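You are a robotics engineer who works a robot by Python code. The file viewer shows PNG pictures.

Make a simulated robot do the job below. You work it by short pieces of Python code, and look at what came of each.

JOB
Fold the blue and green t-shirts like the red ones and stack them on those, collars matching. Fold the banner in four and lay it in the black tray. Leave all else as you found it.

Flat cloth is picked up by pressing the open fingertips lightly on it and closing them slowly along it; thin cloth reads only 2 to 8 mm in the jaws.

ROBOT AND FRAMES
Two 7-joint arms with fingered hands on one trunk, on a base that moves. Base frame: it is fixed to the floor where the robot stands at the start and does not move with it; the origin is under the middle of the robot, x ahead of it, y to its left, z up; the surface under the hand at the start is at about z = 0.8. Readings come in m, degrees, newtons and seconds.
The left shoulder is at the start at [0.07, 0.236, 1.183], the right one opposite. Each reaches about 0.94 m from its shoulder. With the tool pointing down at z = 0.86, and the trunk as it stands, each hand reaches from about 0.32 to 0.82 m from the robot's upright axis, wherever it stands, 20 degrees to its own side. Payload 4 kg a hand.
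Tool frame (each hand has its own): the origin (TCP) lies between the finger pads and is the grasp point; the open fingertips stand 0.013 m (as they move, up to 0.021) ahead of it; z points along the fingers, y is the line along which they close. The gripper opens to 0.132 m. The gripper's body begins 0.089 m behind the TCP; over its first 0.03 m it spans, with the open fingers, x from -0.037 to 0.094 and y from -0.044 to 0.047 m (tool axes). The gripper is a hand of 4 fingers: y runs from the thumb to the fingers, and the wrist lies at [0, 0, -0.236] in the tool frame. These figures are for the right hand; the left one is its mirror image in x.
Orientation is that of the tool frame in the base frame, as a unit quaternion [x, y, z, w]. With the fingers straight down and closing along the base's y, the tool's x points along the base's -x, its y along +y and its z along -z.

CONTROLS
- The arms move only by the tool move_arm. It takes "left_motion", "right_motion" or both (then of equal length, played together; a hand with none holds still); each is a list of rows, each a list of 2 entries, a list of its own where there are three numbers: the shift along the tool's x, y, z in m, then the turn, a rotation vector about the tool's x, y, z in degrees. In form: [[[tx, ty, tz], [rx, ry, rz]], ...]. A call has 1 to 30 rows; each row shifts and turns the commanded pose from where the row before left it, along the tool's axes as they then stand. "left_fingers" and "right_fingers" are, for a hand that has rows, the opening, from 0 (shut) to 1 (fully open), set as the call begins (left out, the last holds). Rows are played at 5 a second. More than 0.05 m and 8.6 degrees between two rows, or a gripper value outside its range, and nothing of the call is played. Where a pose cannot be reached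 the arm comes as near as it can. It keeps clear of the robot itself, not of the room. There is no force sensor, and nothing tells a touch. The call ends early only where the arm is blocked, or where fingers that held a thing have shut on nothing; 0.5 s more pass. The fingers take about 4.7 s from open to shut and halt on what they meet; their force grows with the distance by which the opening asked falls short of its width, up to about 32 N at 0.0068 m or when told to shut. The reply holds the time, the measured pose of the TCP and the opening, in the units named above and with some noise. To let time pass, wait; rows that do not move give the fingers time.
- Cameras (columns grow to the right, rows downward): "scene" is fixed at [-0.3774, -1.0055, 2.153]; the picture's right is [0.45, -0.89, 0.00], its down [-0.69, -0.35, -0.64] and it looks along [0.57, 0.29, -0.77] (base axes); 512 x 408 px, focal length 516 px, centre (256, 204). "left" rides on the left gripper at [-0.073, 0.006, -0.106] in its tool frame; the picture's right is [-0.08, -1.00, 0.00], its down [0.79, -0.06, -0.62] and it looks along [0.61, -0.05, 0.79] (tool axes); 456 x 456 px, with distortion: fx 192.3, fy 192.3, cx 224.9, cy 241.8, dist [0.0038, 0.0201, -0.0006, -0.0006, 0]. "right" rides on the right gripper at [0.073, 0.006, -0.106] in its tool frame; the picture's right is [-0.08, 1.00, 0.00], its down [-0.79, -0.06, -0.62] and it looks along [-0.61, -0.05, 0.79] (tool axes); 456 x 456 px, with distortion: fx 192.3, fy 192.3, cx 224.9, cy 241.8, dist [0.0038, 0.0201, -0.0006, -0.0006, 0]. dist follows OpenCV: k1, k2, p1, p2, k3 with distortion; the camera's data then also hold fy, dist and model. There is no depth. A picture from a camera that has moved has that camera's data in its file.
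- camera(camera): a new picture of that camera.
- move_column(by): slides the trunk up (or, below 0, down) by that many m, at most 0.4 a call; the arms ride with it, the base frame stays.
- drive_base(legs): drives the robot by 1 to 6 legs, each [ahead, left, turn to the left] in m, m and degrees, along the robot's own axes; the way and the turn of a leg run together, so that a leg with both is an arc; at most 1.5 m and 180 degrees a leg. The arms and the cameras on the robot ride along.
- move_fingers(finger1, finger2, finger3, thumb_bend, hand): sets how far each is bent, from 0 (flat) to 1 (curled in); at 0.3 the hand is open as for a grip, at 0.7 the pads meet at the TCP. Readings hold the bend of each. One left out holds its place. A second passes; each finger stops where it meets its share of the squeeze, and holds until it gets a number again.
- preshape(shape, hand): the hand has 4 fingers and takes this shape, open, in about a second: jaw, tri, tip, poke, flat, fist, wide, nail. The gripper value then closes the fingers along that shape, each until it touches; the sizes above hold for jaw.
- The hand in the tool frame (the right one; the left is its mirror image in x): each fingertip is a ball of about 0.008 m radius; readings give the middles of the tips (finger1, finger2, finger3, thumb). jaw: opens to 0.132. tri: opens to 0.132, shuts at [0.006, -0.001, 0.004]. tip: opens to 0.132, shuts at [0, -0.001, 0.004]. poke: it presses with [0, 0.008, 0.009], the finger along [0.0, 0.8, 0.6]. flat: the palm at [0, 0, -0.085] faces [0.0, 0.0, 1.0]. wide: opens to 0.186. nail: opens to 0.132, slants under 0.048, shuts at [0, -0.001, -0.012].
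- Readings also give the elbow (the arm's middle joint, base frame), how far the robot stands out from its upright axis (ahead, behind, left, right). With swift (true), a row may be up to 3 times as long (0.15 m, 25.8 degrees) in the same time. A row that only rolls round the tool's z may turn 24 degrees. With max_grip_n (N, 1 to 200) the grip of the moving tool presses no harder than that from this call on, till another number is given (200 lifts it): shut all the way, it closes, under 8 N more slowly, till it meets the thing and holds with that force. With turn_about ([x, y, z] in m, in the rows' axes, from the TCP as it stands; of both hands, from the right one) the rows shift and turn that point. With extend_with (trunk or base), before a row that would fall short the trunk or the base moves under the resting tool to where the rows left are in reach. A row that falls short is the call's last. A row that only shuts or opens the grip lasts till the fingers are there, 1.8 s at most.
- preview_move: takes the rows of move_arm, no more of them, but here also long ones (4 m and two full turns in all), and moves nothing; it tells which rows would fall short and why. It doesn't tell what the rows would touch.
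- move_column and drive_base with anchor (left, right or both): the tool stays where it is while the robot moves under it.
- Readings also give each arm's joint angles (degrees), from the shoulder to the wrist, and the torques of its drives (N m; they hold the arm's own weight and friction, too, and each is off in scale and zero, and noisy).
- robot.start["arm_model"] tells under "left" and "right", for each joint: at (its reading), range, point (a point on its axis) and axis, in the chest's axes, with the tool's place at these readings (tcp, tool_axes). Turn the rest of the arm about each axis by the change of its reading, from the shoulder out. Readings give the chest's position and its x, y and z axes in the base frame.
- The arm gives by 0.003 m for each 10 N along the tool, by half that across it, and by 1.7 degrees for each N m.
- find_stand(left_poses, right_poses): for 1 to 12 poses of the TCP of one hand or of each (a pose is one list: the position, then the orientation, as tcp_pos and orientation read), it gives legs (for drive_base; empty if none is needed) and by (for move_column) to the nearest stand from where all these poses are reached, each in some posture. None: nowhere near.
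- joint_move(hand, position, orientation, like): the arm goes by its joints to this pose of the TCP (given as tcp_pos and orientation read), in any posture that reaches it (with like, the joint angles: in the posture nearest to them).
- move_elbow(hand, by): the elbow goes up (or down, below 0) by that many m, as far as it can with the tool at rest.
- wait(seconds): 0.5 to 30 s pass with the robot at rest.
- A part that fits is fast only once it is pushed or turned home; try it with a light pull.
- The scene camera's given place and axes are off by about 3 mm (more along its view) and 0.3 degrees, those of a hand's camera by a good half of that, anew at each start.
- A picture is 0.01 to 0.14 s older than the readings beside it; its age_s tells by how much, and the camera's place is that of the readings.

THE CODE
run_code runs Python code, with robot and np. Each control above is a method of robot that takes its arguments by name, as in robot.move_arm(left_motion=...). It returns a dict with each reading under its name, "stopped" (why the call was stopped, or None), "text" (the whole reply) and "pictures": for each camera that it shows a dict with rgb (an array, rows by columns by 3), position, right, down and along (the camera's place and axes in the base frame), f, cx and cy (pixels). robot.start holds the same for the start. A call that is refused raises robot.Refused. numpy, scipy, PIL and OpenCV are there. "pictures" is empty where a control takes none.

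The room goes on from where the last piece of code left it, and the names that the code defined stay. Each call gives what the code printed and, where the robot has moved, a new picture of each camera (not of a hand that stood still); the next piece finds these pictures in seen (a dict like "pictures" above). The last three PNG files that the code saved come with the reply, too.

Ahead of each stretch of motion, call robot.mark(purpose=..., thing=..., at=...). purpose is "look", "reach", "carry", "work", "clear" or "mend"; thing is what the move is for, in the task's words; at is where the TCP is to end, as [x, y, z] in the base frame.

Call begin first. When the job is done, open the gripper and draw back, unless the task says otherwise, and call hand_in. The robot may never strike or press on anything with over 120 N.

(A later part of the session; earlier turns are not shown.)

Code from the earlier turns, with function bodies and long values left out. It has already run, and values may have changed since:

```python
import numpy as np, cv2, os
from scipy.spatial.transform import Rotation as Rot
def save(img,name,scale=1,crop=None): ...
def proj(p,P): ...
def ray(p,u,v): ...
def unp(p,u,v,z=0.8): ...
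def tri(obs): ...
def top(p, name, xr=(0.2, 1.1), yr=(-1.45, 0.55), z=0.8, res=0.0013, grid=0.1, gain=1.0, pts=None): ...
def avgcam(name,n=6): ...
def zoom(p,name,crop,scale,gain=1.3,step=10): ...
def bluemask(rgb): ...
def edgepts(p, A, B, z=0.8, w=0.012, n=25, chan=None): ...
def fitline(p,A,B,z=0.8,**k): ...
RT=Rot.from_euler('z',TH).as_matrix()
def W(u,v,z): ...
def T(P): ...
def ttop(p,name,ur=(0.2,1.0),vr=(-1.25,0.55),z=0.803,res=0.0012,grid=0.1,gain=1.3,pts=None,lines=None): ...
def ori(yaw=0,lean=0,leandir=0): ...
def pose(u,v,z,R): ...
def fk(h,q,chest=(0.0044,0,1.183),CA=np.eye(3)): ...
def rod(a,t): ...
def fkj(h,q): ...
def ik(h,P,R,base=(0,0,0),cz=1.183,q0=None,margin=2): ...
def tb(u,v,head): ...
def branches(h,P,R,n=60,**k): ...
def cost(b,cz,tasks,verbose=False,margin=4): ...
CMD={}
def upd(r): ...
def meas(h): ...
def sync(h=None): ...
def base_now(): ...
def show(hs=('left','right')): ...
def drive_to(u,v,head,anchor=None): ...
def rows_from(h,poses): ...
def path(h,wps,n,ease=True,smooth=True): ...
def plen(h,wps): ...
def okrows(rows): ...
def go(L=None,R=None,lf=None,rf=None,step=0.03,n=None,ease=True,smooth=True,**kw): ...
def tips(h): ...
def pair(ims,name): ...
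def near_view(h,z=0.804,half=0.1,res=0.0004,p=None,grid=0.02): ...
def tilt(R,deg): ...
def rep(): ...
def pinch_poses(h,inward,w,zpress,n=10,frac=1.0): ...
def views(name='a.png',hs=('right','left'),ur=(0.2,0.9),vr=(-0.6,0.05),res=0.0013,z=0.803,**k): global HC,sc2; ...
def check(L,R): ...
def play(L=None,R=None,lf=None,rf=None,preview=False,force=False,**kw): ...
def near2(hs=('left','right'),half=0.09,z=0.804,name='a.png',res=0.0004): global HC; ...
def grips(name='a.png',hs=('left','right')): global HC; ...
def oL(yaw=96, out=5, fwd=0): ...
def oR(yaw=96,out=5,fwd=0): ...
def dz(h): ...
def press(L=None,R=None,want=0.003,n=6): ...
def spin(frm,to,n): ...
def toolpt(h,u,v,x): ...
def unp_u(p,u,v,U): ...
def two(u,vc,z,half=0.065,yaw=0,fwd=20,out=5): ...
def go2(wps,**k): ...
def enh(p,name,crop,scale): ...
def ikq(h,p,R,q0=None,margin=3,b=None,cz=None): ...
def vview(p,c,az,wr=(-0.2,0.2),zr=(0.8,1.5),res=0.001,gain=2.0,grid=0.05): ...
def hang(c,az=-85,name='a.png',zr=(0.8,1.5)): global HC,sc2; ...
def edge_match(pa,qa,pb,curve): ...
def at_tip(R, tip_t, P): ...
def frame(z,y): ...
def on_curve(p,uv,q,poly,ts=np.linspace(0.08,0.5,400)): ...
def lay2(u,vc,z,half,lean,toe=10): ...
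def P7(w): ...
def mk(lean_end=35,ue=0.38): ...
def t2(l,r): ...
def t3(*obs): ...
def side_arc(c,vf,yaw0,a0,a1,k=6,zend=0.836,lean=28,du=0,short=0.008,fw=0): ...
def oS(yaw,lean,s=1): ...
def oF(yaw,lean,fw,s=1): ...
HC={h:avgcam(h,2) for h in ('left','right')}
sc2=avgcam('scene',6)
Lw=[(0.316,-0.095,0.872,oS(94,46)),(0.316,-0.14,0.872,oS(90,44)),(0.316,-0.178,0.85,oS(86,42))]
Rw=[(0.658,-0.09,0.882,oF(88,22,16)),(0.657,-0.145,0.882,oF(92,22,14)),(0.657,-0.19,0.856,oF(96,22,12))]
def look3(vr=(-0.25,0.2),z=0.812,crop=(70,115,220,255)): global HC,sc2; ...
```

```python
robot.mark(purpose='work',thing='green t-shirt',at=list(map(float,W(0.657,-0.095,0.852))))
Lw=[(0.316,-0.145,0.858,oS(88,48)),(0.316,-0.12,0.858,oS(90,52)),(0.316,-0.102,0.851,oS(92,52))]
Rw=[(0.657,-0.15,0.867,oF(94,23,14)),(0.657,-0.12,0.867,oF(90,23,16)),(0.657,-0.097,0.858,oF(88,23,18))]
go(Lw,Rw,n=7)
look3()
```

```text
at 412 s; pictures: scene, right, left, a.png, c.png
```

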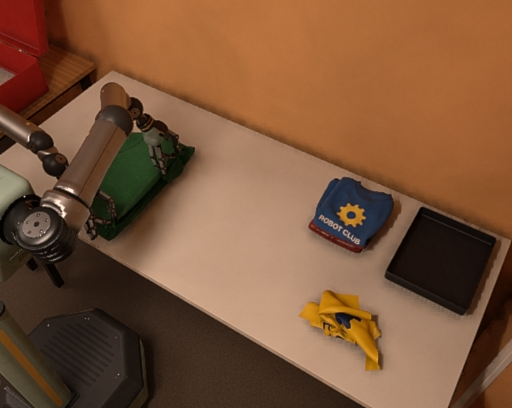

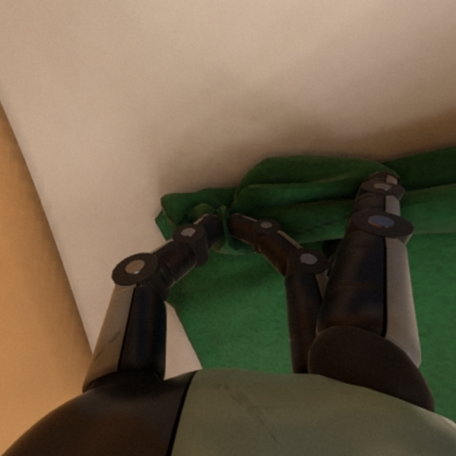

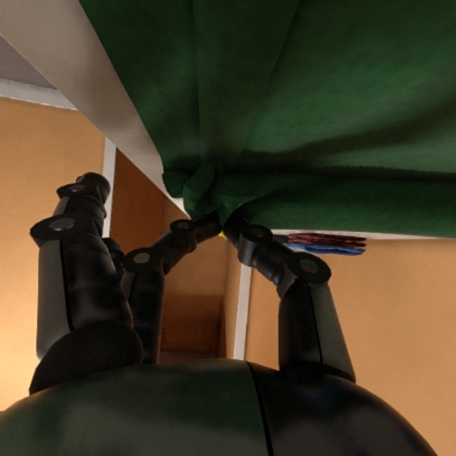

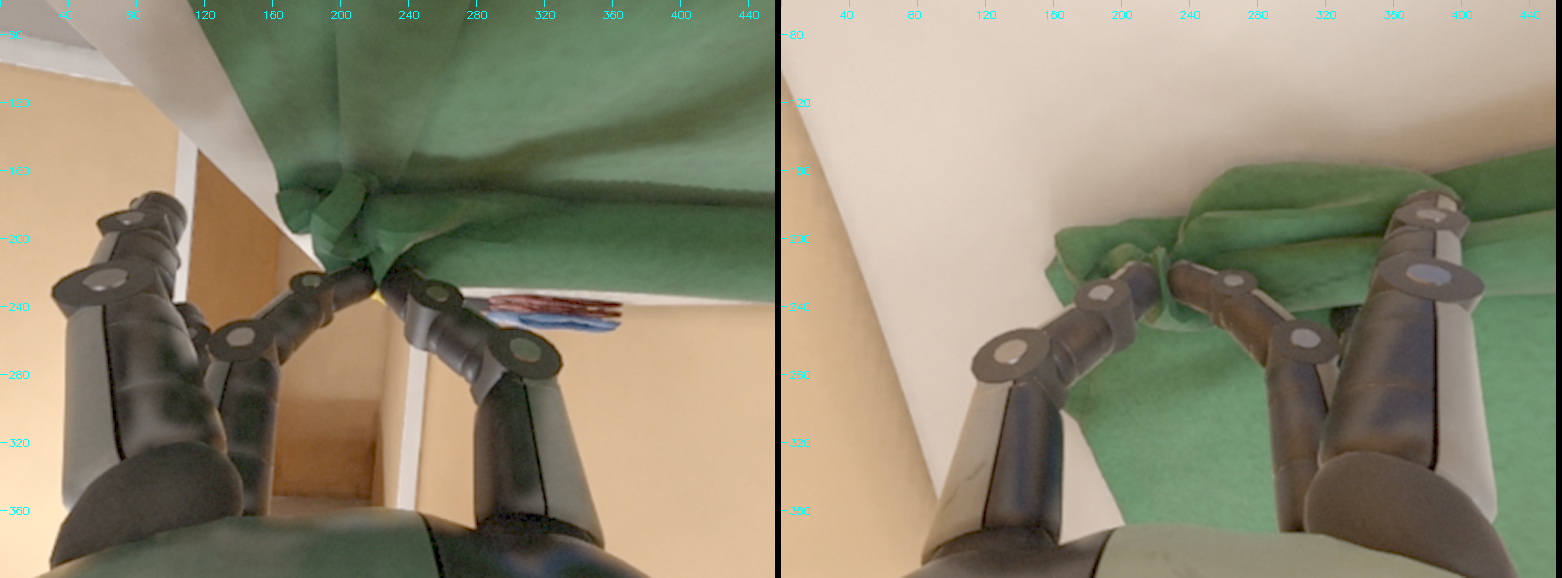

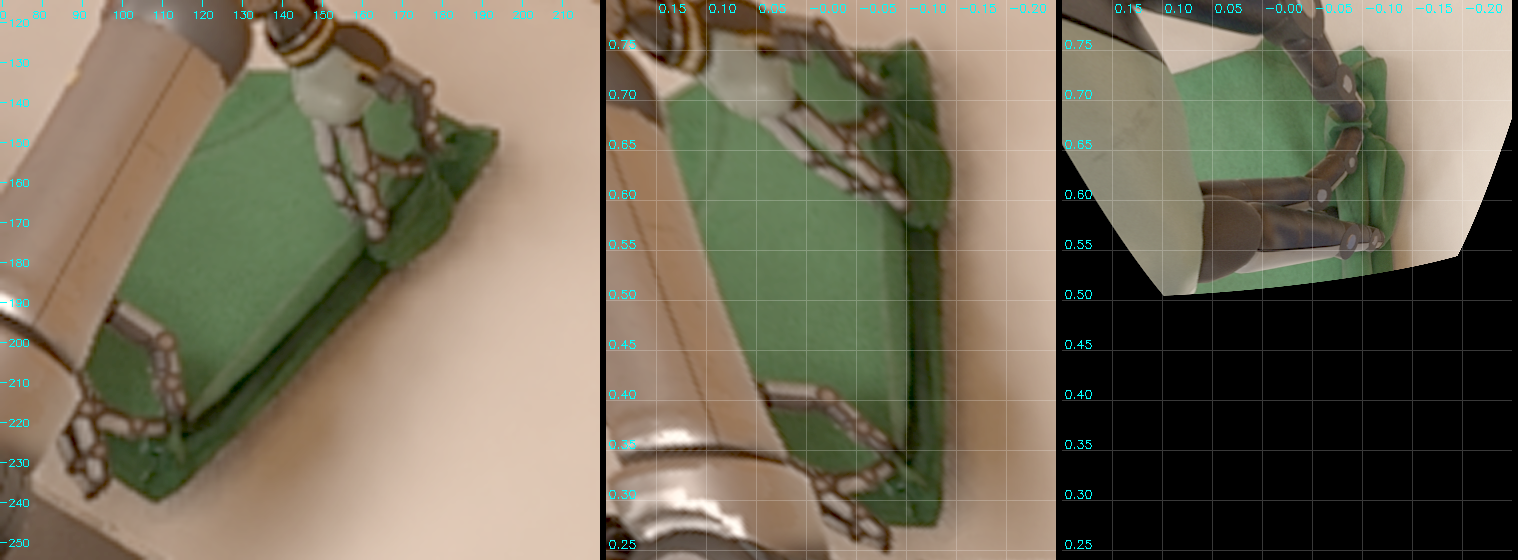

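```python
go([(0.316,-0.098,0.848,oS(92,52))],[(0.657,-0.093,0.852,oF(88,23,18))],n=5,lf=0.034,rf=0.034)
go([(0.325,-0.085,0.875,oS(92,40)),(0.36,-0.12,0.895,oS(90,15))],[(0.652,-0.088,0.878,oF(88,20,16)),(0.63,-0.13,0.90,oF(90,8,8))],n=6)
look3()
```

```text
at 417 s; pictures: scene, right, left, a.png, c.png
```

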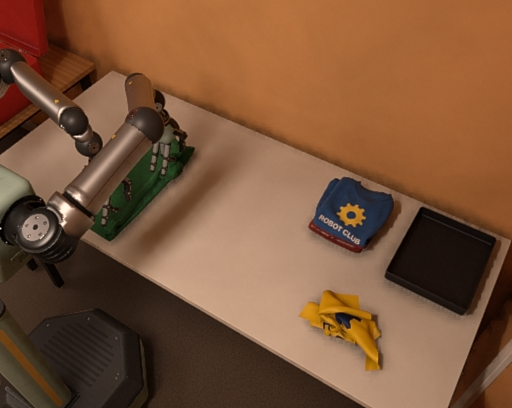

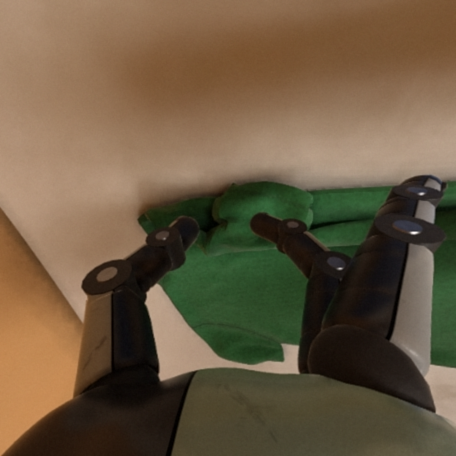

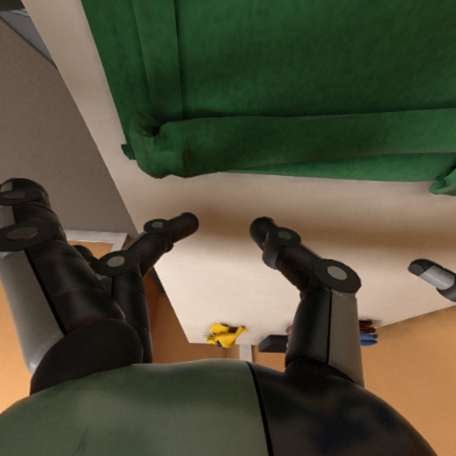

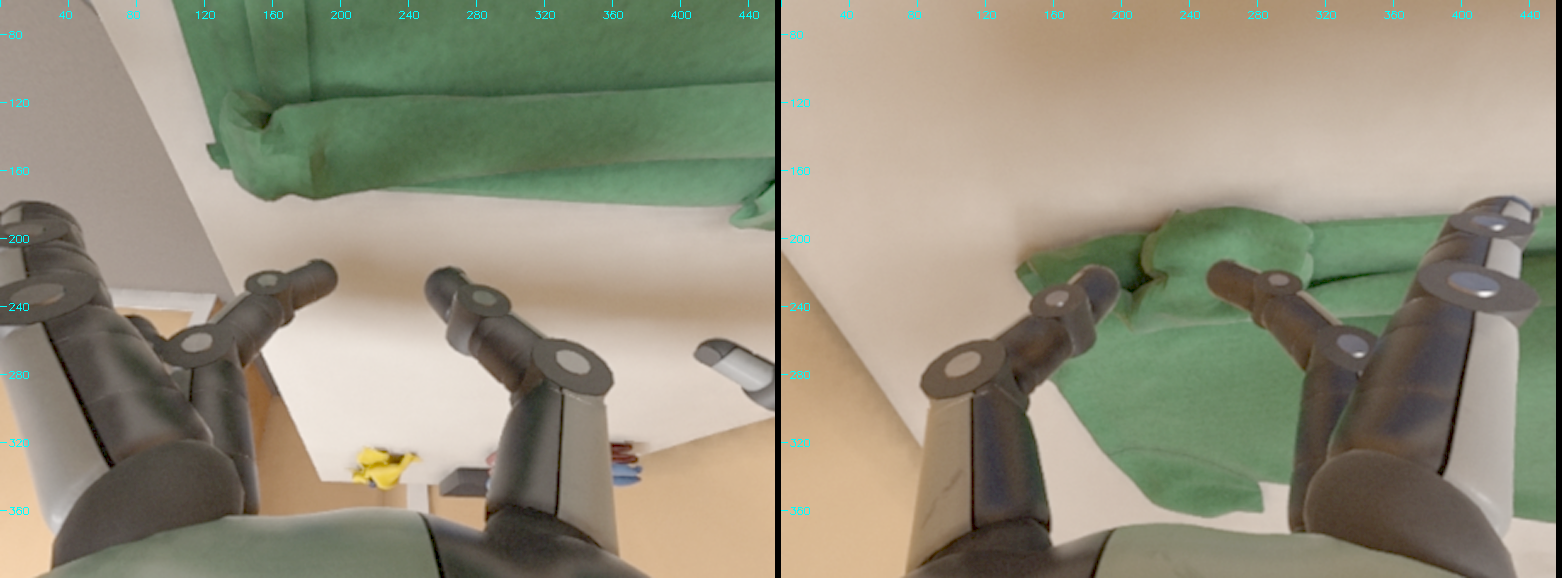

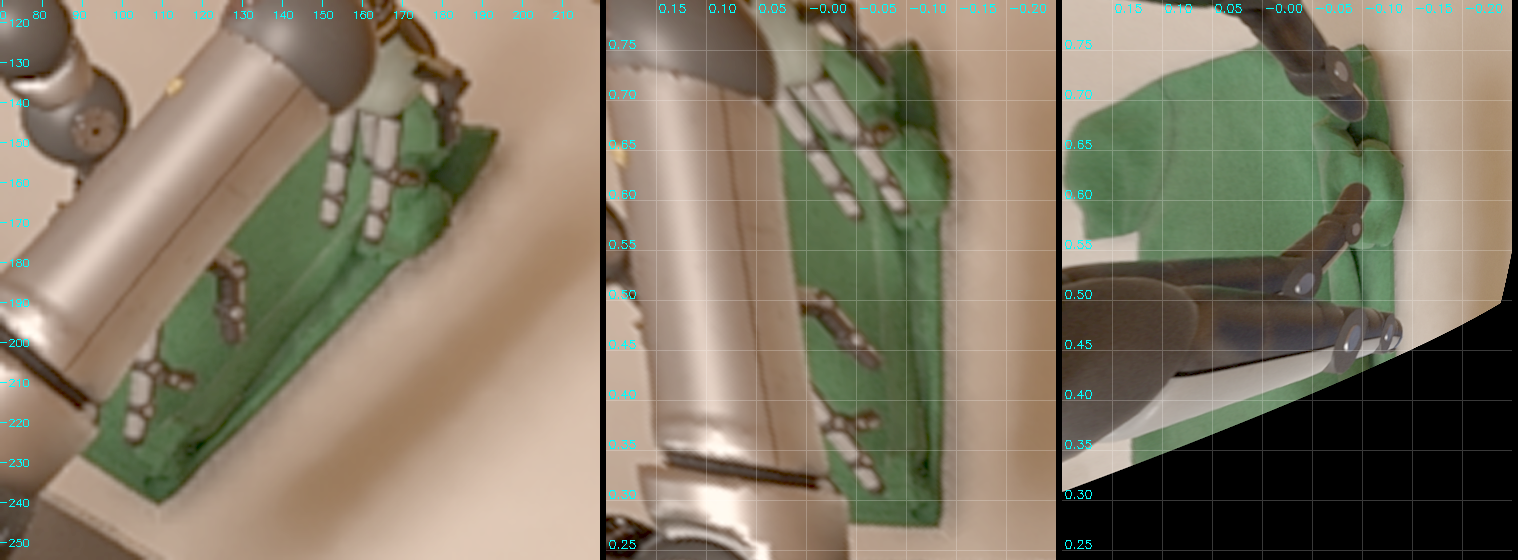

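```python
HC={h:avgcam(h,5) for h in ('left','right')}; sc2=avgcam('scene',10)
zoom(HC['right'],'a.png',(120,160,456,290),4.5,gain=2.2,step=20)
zoom(HC['left'],'b.png',(110,90,456,210),4.4,gain=2.2,step=20)
zoom(sc2,'c.png',(90,135,205,250),8,gain=2.2,step=10)
for h in HC: print(T(HC[h]['position']))
```

```text
[ 0.35504569 -0.02173845  0.9798    ]
[ 0.60928365 -0.18891631  1.0132    ]
at 417 s; pictures: a.png, b.png, c.png
```

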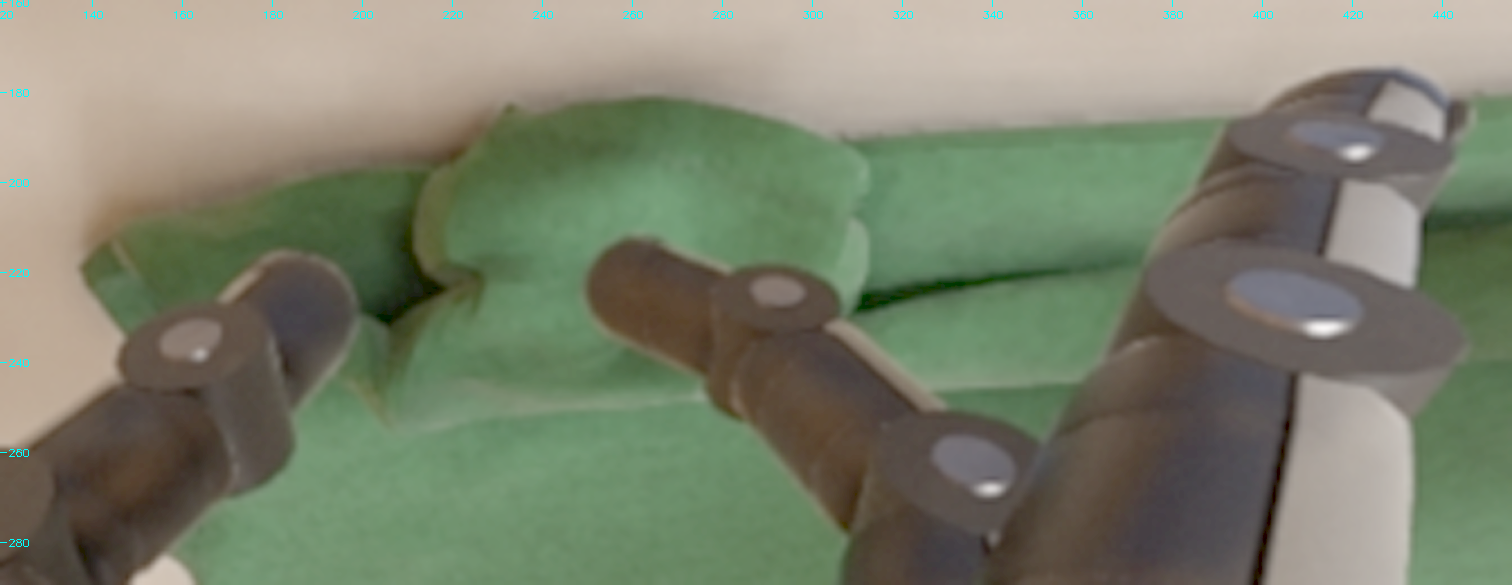

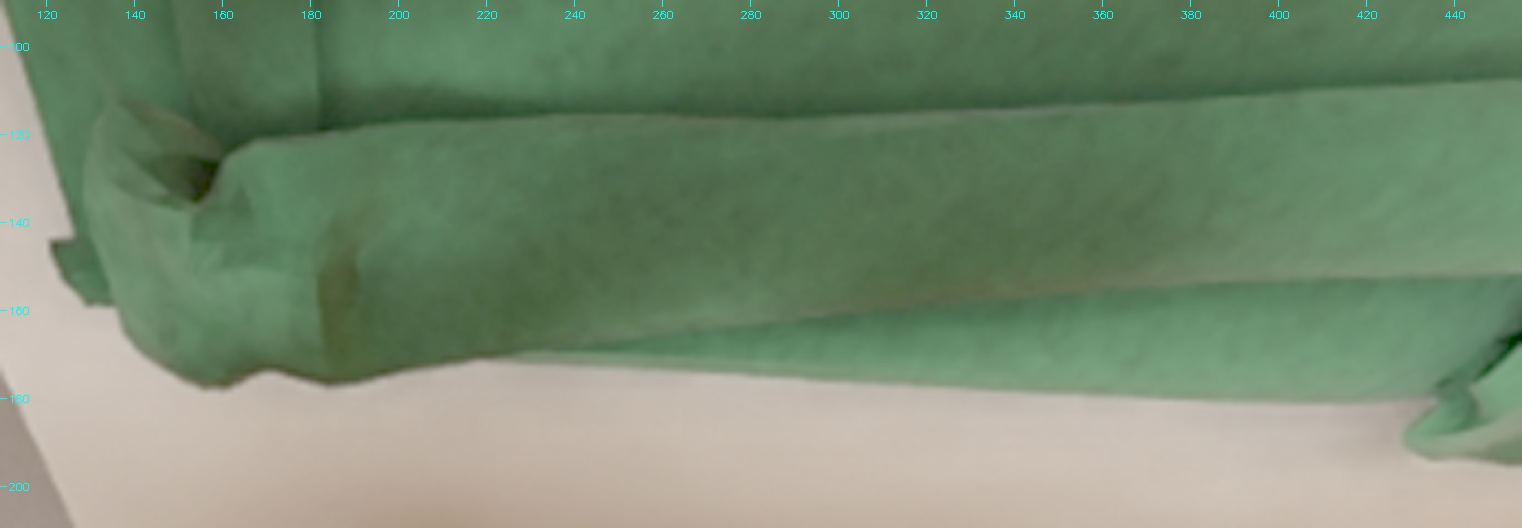

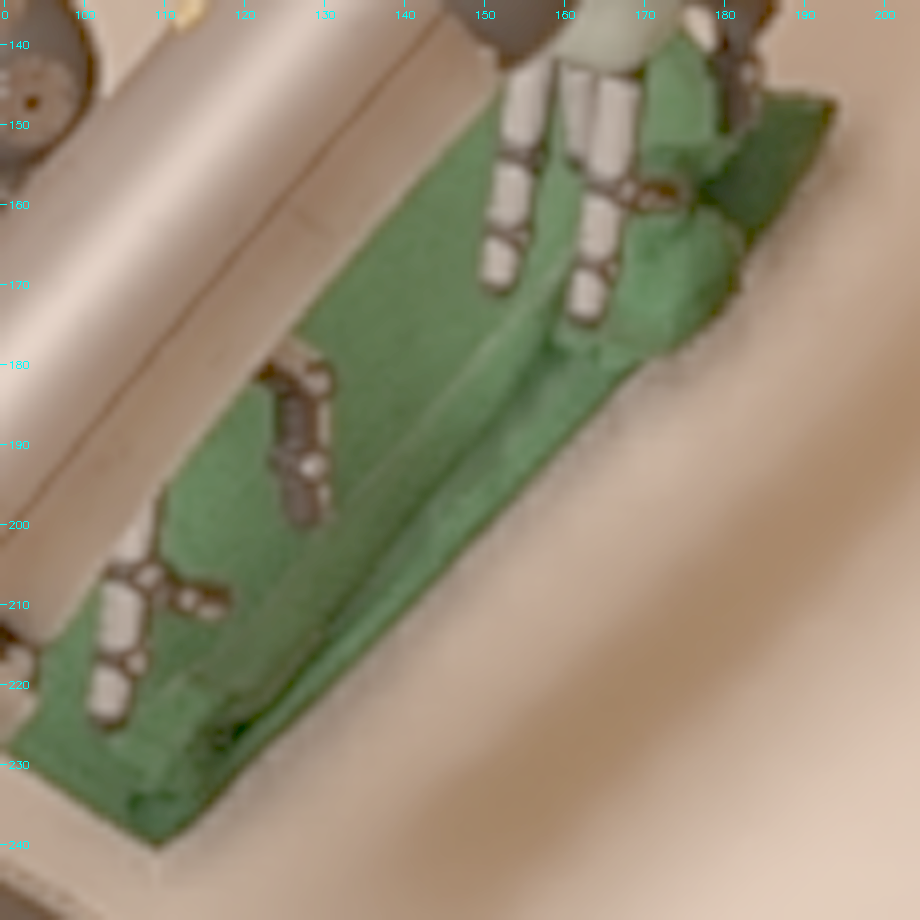

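```python
def ext(poly,k=60):
    poly=list(poly); a,b=np.array(poly[-2],float),np.array(poly[-1],float); return poly+[tuple(b+(b-a)/np.linalg.norm(b-a)*k)]
edgeL=ext([(185,176),(220,171),(280,162),(340,156),(400,153),(456,151.5)]); crestL=ext([(180,119),(250,116),(330,114),(400,110),(456,107)]); foldL=ext([(230,171),(320,177),(400,181),(435,181)])
ts=np.linspace(0.12,0.36,600)
for uv in [(330,223),(360,219.5),(450,206)]: print('edge',on_curve(HC['right'],uv,HC['left'],edgeL,ts))
for uv in [(330,246),(355,245)]: print('crest',on_curve(HC['right'],uv,HC['left'],crestL,ts))
for uv in [(330,189),(380,186),(450,181)]: print('fold',on_curve(HC['right'],uv,HC['left'],foldL,ts))
t3((HC['right'],311,195),(HC['left'],429,189))
t3((HC['right'],233,183),(sc2,182,170))
t3((HC['left'],185,177),(sc2,119,222.5))
```

```text
edge (array([ 0.535, -0.097,  0.817]), np.float64(0.6))
edge (array([ 0.507, -0.1  ,  0.816]), np.float64(0.6))
edge (array([ 0.438, -0.111,  0.813]), np.float64(0.5))
crest (array([ 0.529, -0.068,  0.815]), np.float64(0.0))
crest (array([ 0.504, -0.07 ,  0.815]), np.float64(0.5))
fold (array([ 0.539, -0.13 ,  0.809]), np.float64(0.1))
fold (array([ 0.496, -0.131,  0.809]), np.float64(0.4))
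fold (array([ 0.444, -0.132,  0.808]), np.float64(0.3))
[ 0.558 -0.129  0.821] [array([ 0.6, -0.7]), array([ 1.3, -0.5])]
[ 0.635 -0.146  0.823] [array([-1.7, -2.2]), array([-0.8, -0. ])]
[ 0.329 -0.125  0.838] [array([4.8, 2.7]), array([-1.3,  0.7])]
at 417 s; pictures: none, as the robot has not moved
```

```python
RL=ori(90,8,90); RR=oF(90,-8,6)
Lw=[(0.33,-0.155,0.865,ori(90,4,90)),(0.322,-0.158,0.838,RL),(0.322,-0.135,0.835,RL),(0.322,-0.10,0.840,RL),(0.322,-0.06,0.838,RL),(0.322,-0.03,0.838,RL),(0.322,-0.01,0.87,RL)]
Rw=[(0.612,-0.172,0.865,RR),(0.608,-0.175,0.834,RR),(0.608,-0.145,0.8315,RR),(0.608,-0.10,0.843,RR),(0.608,-0.055,0.842,RR),(0.608,-0.01,0.838,RR),(0.608,0.01,0.87,RR)]
go(Lw,Rw,n=20)
look3()
```

```text
at 422 s; pictures: scene, right, left, a.png, c.png
```

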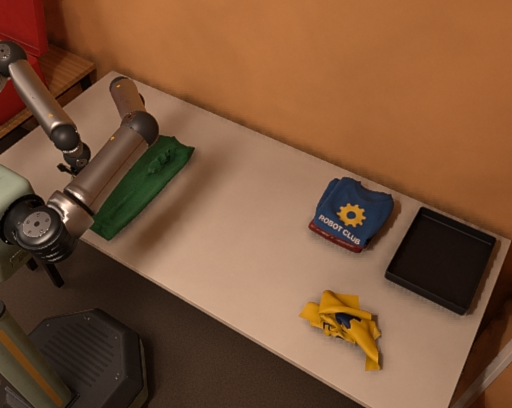

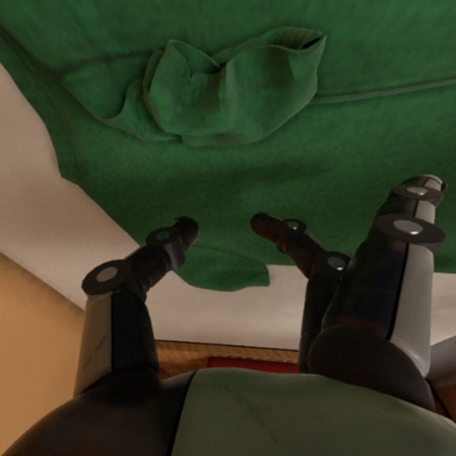

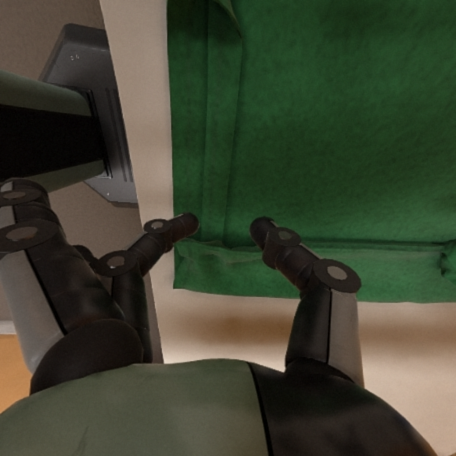

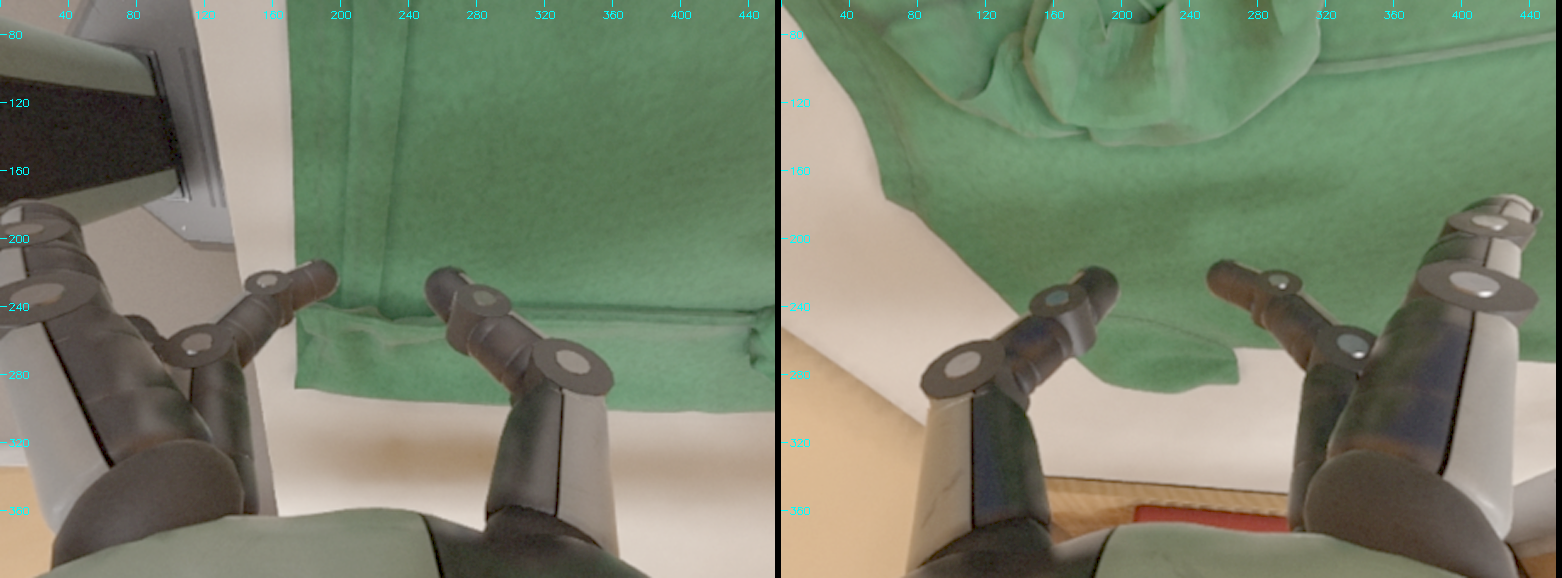

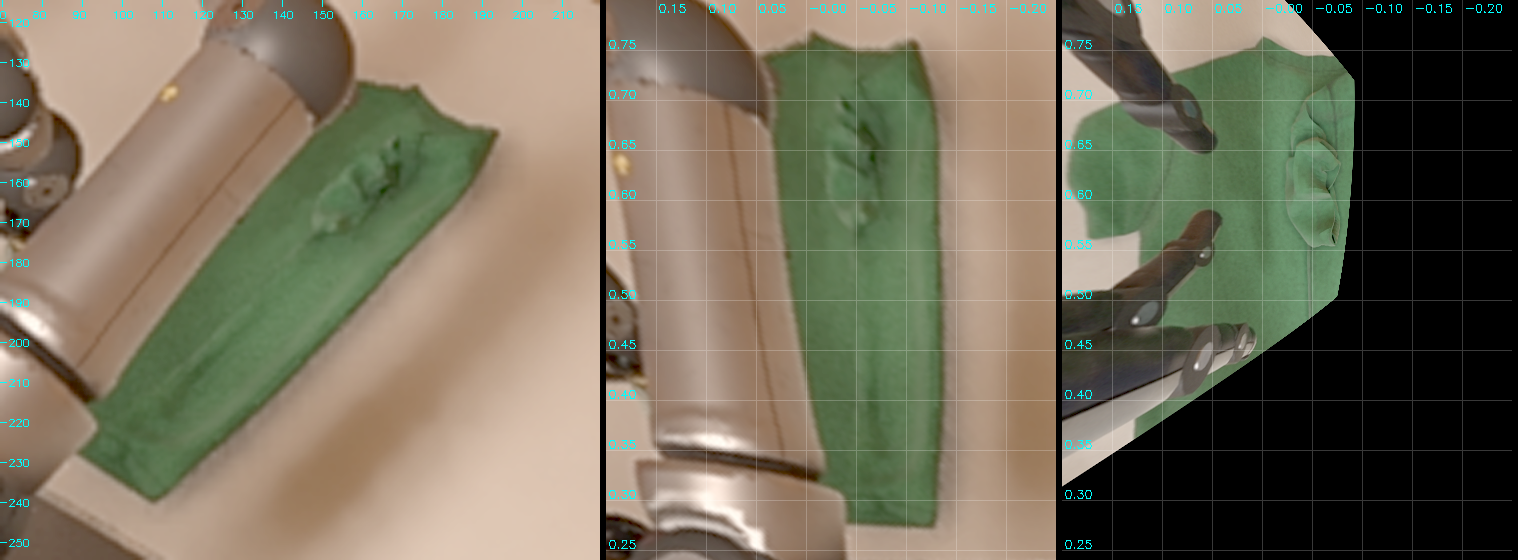

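```python
robot.mark(purpose='reach',thing='green t-shirt',at=list(map(float,W(0.645,0.16,0.815))))
RL=ori(85,4,0); RR=ori(90,0,0)
go([(0.36,0.13,0.90,ori(88,4,60)),(0.48,0.20,0.90,RL),(0.645,0.162,0.86,RL)],[(0.58,-0.05,0.90,RR),(0.42,-0.03,0.90,RR),(0.305,0.113,0.86,RR)],step=0.03,lf=0.031,rf=0.031)
HC={h:avgcam(h,3) for h in ('left','right')}
a=ttop(HC['left'],None,ur=(0.53,0.73),vr=(0.06,0.23),res=0.0003,gain=2.0,z=0.811,grid=0.02)
b=ttop(HC['right'],None,ur=(0.23,0.43),vr=(0.02,0.19),res=0.0003,gain=2.0,z=0.81,grid=0.02)
pair([a,b],'a.png')
```

```text
at 426 s; pictures: scene, right, left, a.png
```

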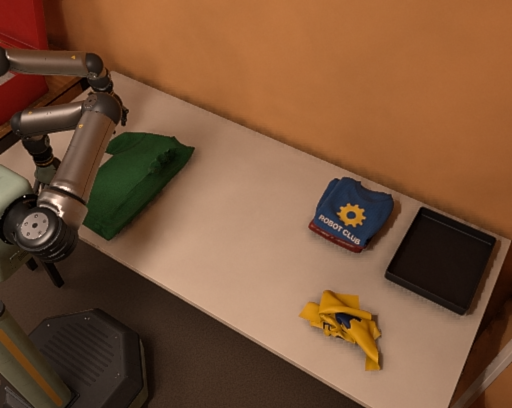

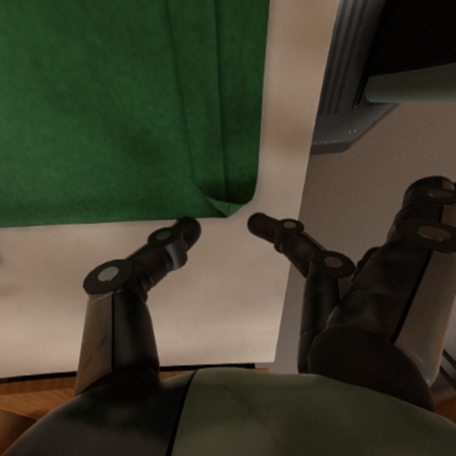

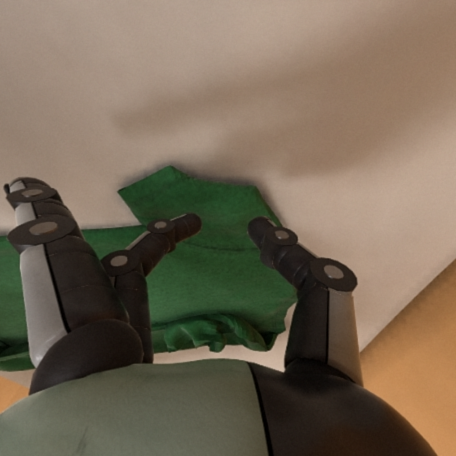

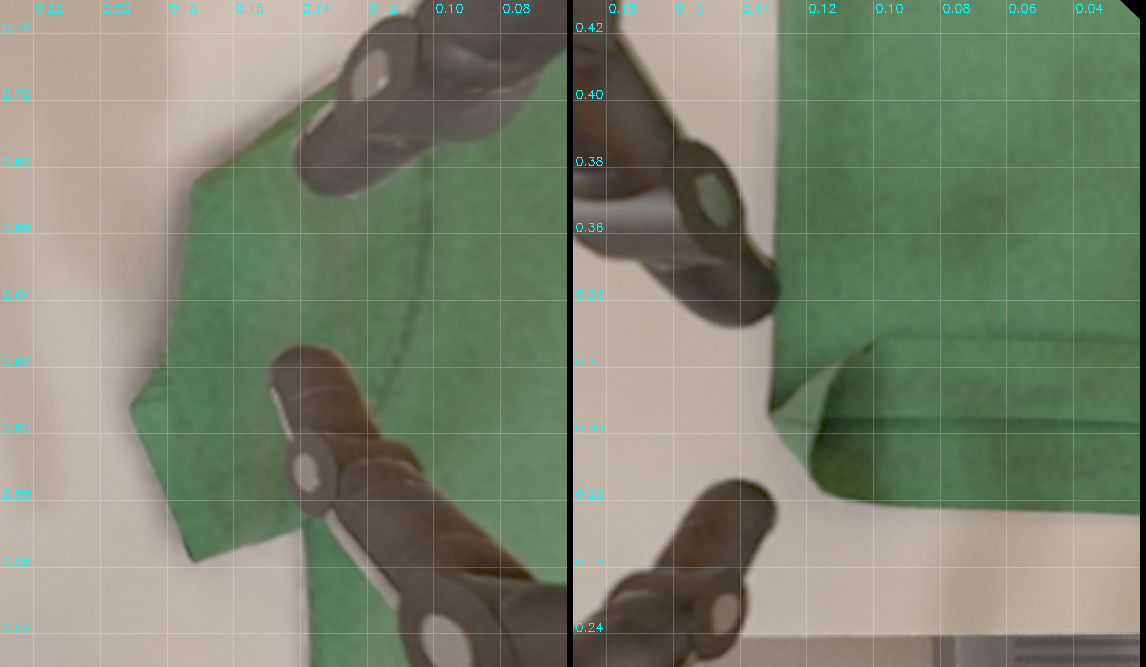

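```python
RL=ori(80,4,0); RR=ori(90,0,0)
go([(0.641,0.166,0.832,RL)],[(0.324,0.119,0.832,RR)],n=3)
Z=press((0.641,0.166,0.8135),(0.324,0.119,0.8115),n=3)
print(Z); rep()
grips('a.png')
```

```text
left z 0.8135 lag 0.7; right z 0.8115 lag 3.4; 
left z 0.8105 lag 3.2; right z 0.8119 lag 3.6; 
{'left': np.float64(0.8107000000000004), 'right': np.float64(0.8125000000000004)}
left dz 3.9 z 0.8105 w 0.031 tipz [-0.0111  0.0046 -0.0097  0.0036] tq [24.03, 1.51, 6.24, -3.83, 0.06, -0.45, 0.07]
right dz 3.5 z 0.8119 w 0.018 tipz [-0.0082  0.0028 -0.0073  0.0013] tq [13.56, 2.33, 4.28, -0.84, 0.51, 0.29, -0.09]
at 431 s; pictures: scene, right, left, a.png
```

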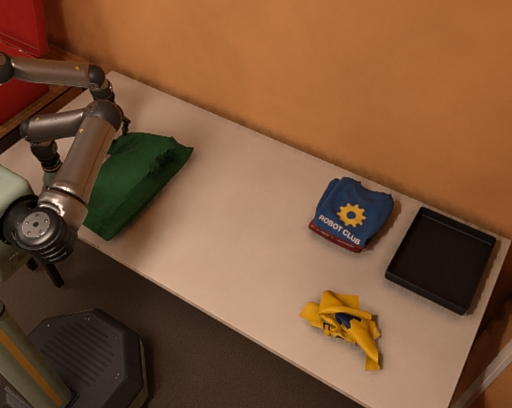

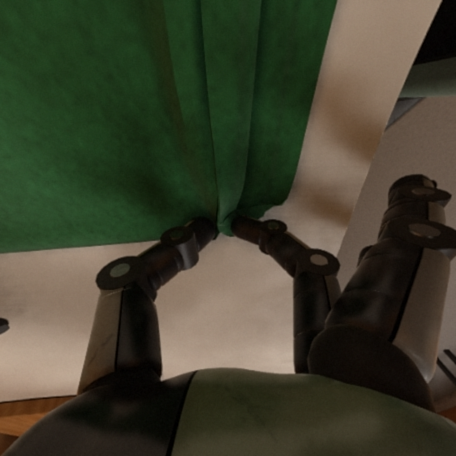

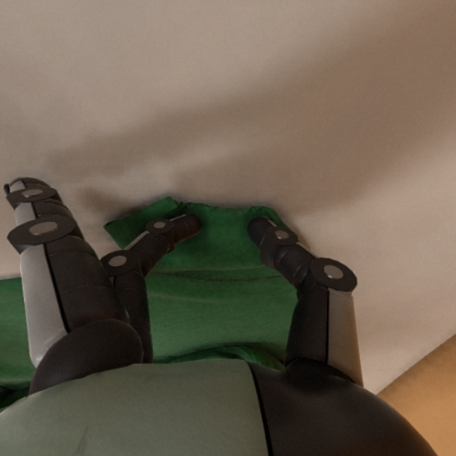

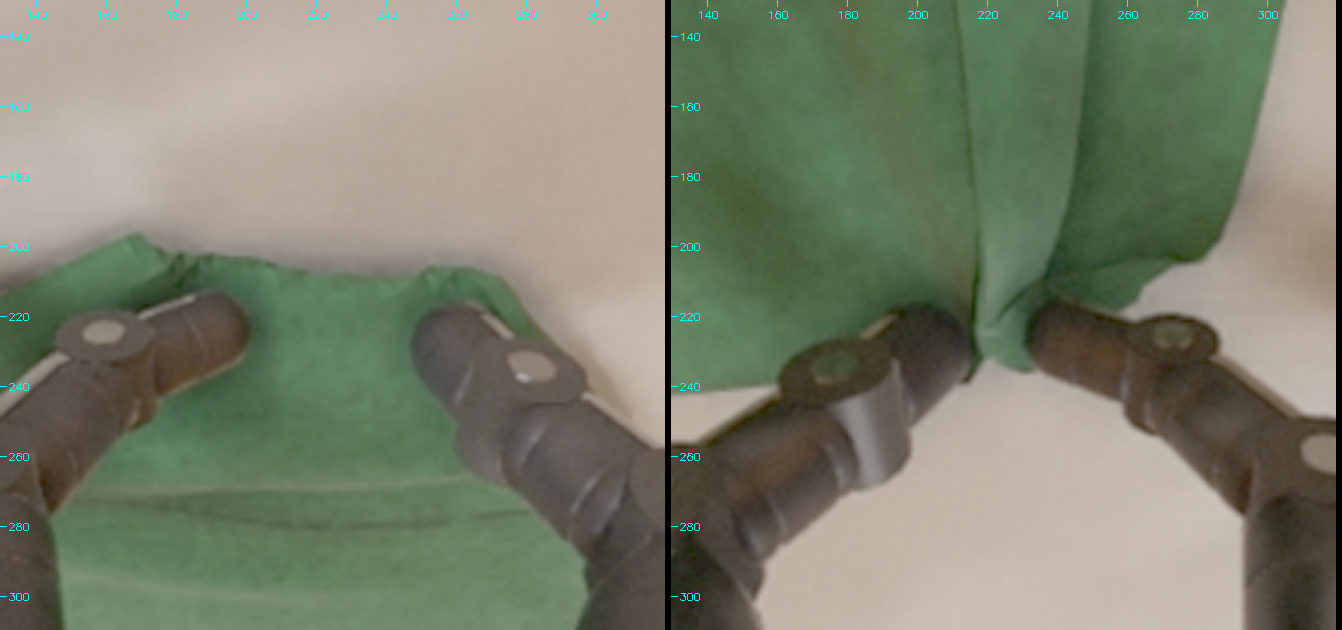

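```python
robot.mark(purpose='work',thing='green t-shirt',at=list(map(float,W(0.632,-0.015,0.852))))
PL=pinch_poses('left',(-0.98,0.17),0.031,0.8107,n=9,frac=0.6); PR=pinch_poses('right',(1,0),0.012,0.8122,n=9,frac=0.5)
play(PL,PR,lf=0,rf=0,max_grip_n=13)
cl=T(CMD['left'][0]); cr=T(CMD['right'][0]); print(cl,cr)
def oG(yaw,lean,fw=0): return oF(yaw,lean,fw,s=-1)
Lw=[(0.633,0.160,0.84,oG(82,5,6)),(0.634,0.125,0.875,oG(86,14,10)),(0.634,0.065,0.893,oG(90,21,14)),(0.634,0.02,0.882,oG(92,22,17)),(0.634,-0.012,0.856,oG(94,22,18))]
Rw=[(0.325,0.116,0.83,oG(90,12)),(0.324,0.095,0.85,oG(90,30)),(0.324,0.065,0.858,oG(90,46)),(0.324,0.042,0.857,oG(90,52)),(0.324,0.028,0.850,oG(90,52))]
go(Lw,Rw,n=13)
look3(crop=(70,115,220,255))
```

```text
[0.633062 0.167377 0.8107  ] [0.326  0.119  0.8122]
at 437 s; pictures: scene, right, left, a.png, c.png
```

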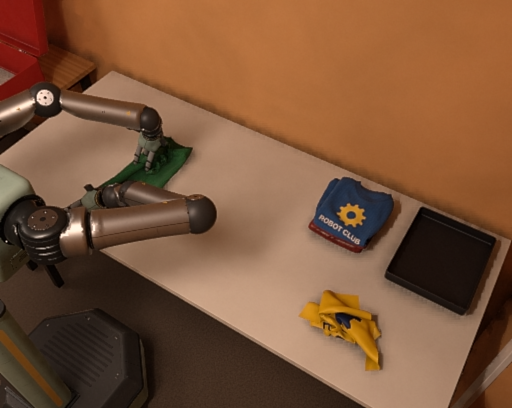

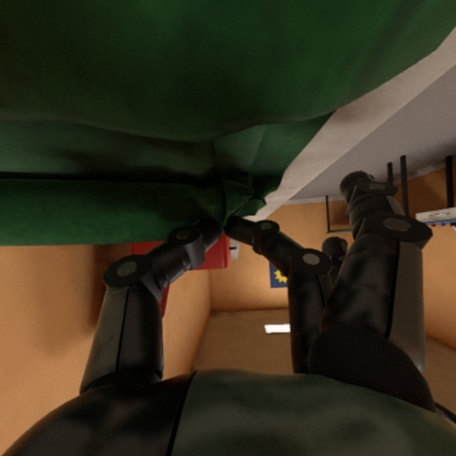

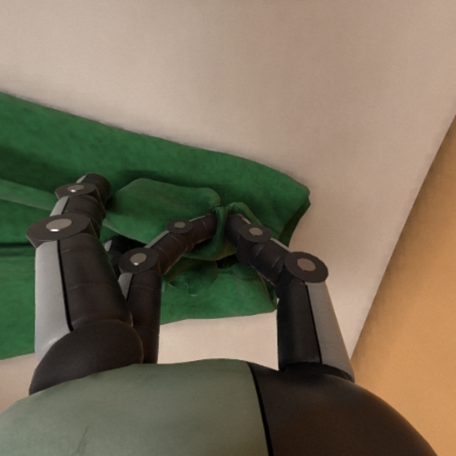

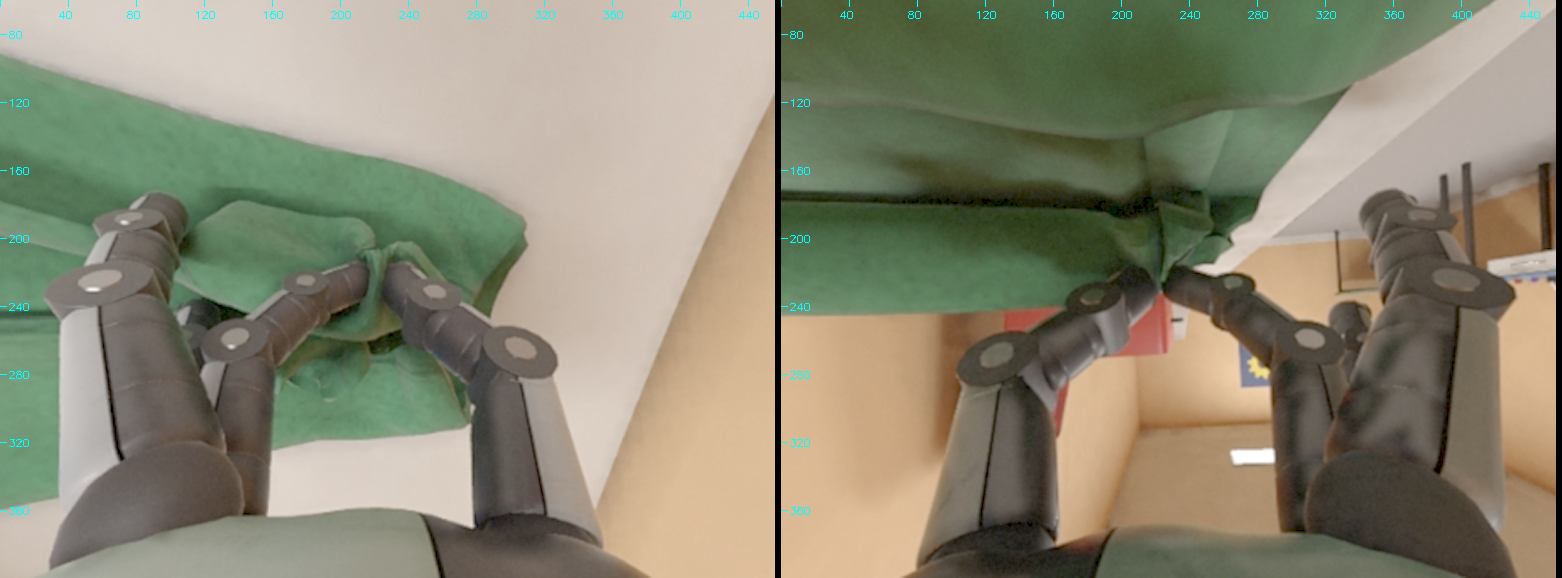

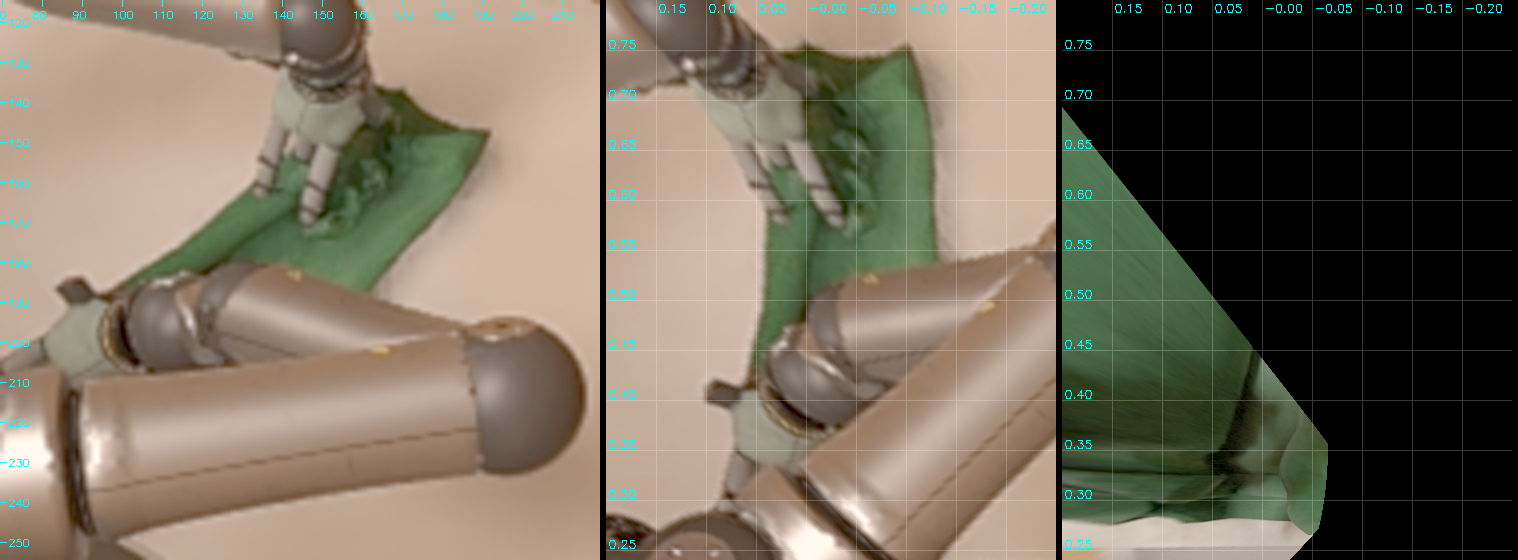

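```python
pair([ttop(HC['left'],None,ur=(0.44,0.78),vr=(-0.16,0.12),res=0.0005,gain=2.0,z=0.81,grid=0.02),ttop(sc2,None,ur=(0.44,0.78),vr=(-0.16,0.12),res=0.0005,gain=2.0,z=0.81,grid=0.02)],'a.png')
```

```text
at 437 s; pictures: a.png
```

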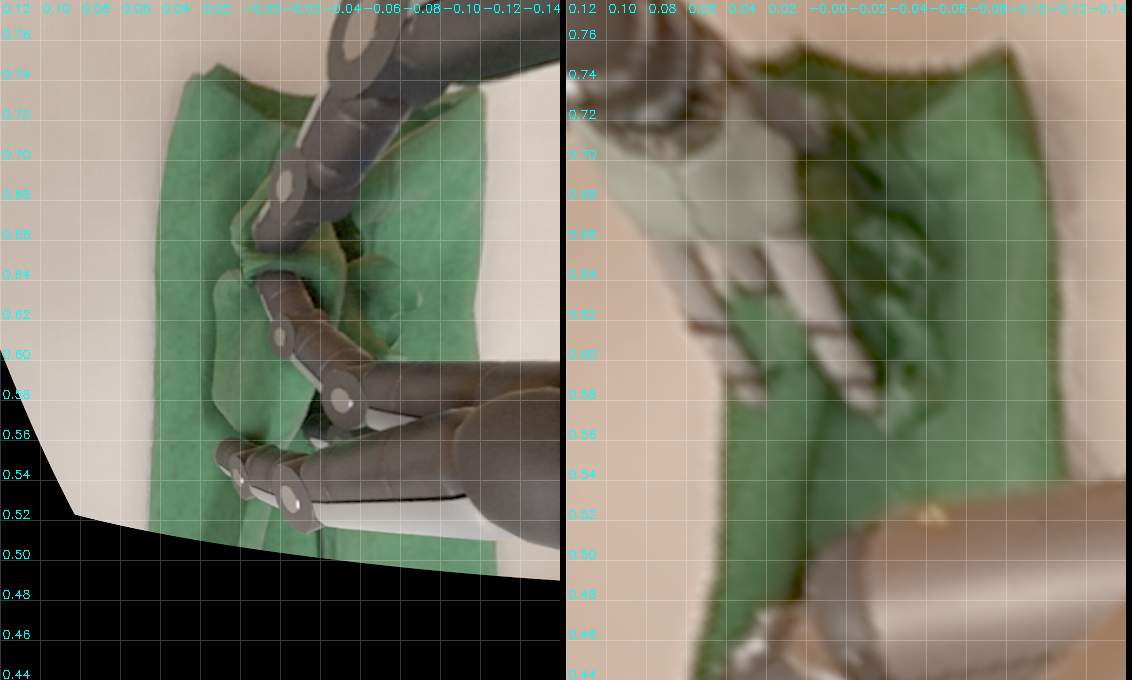

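```python
robot.mark(purpose='mend',thing='green t-shirt',at=list(map(float,W(0.634,0.022,0.852))))
Lw=[(0.634,0.02,0.885,oG(92,22,17)),(0.634,0.08,0.89,oG(88,21,14)),(0.634,0.135,0.862,oG(84,20,12))]
Rw=[(0.324,0.045,0.857,oG(90,52)),(0.324,0.07,0.858,oG(90,52)),(0.324,0.095,0.85,oG(90,50))]
go(Lw,Rw,n=7)
Lw=[(0.634,0.095,0.868,oG(87,21,14)),(0.634,0.055,0.866,oG(90,22,16)),(0.634,0.022,0.852,oG(93,22,18))]
Rw=[(0.324,0.075,0.852,oG(90,52)),(0.324,0.055,0.852,oG(90,52)),(0.324,0.035,0.847,oG(90,52))]
go(Lw,Rw,n=7)
HC={h:avgcam(h,2) for h in ('left','right')}; sc2=avgcam('scene',6)
pair([ttop(HC['left'],None,ur=(0.44,0.78),vr=(-0.16,0.12),res=0.0005,gain=2.0,z=0.81,grid=0.02),ttop(sc2,None,ur=(0.44,0.78),vr=(-0.16,0.12),res=0.0005,gain=2.0,z=0.81,grid=0.02)],'a.png')
```

```text
at 441 s; pictures: scene, right, left, a.png
```

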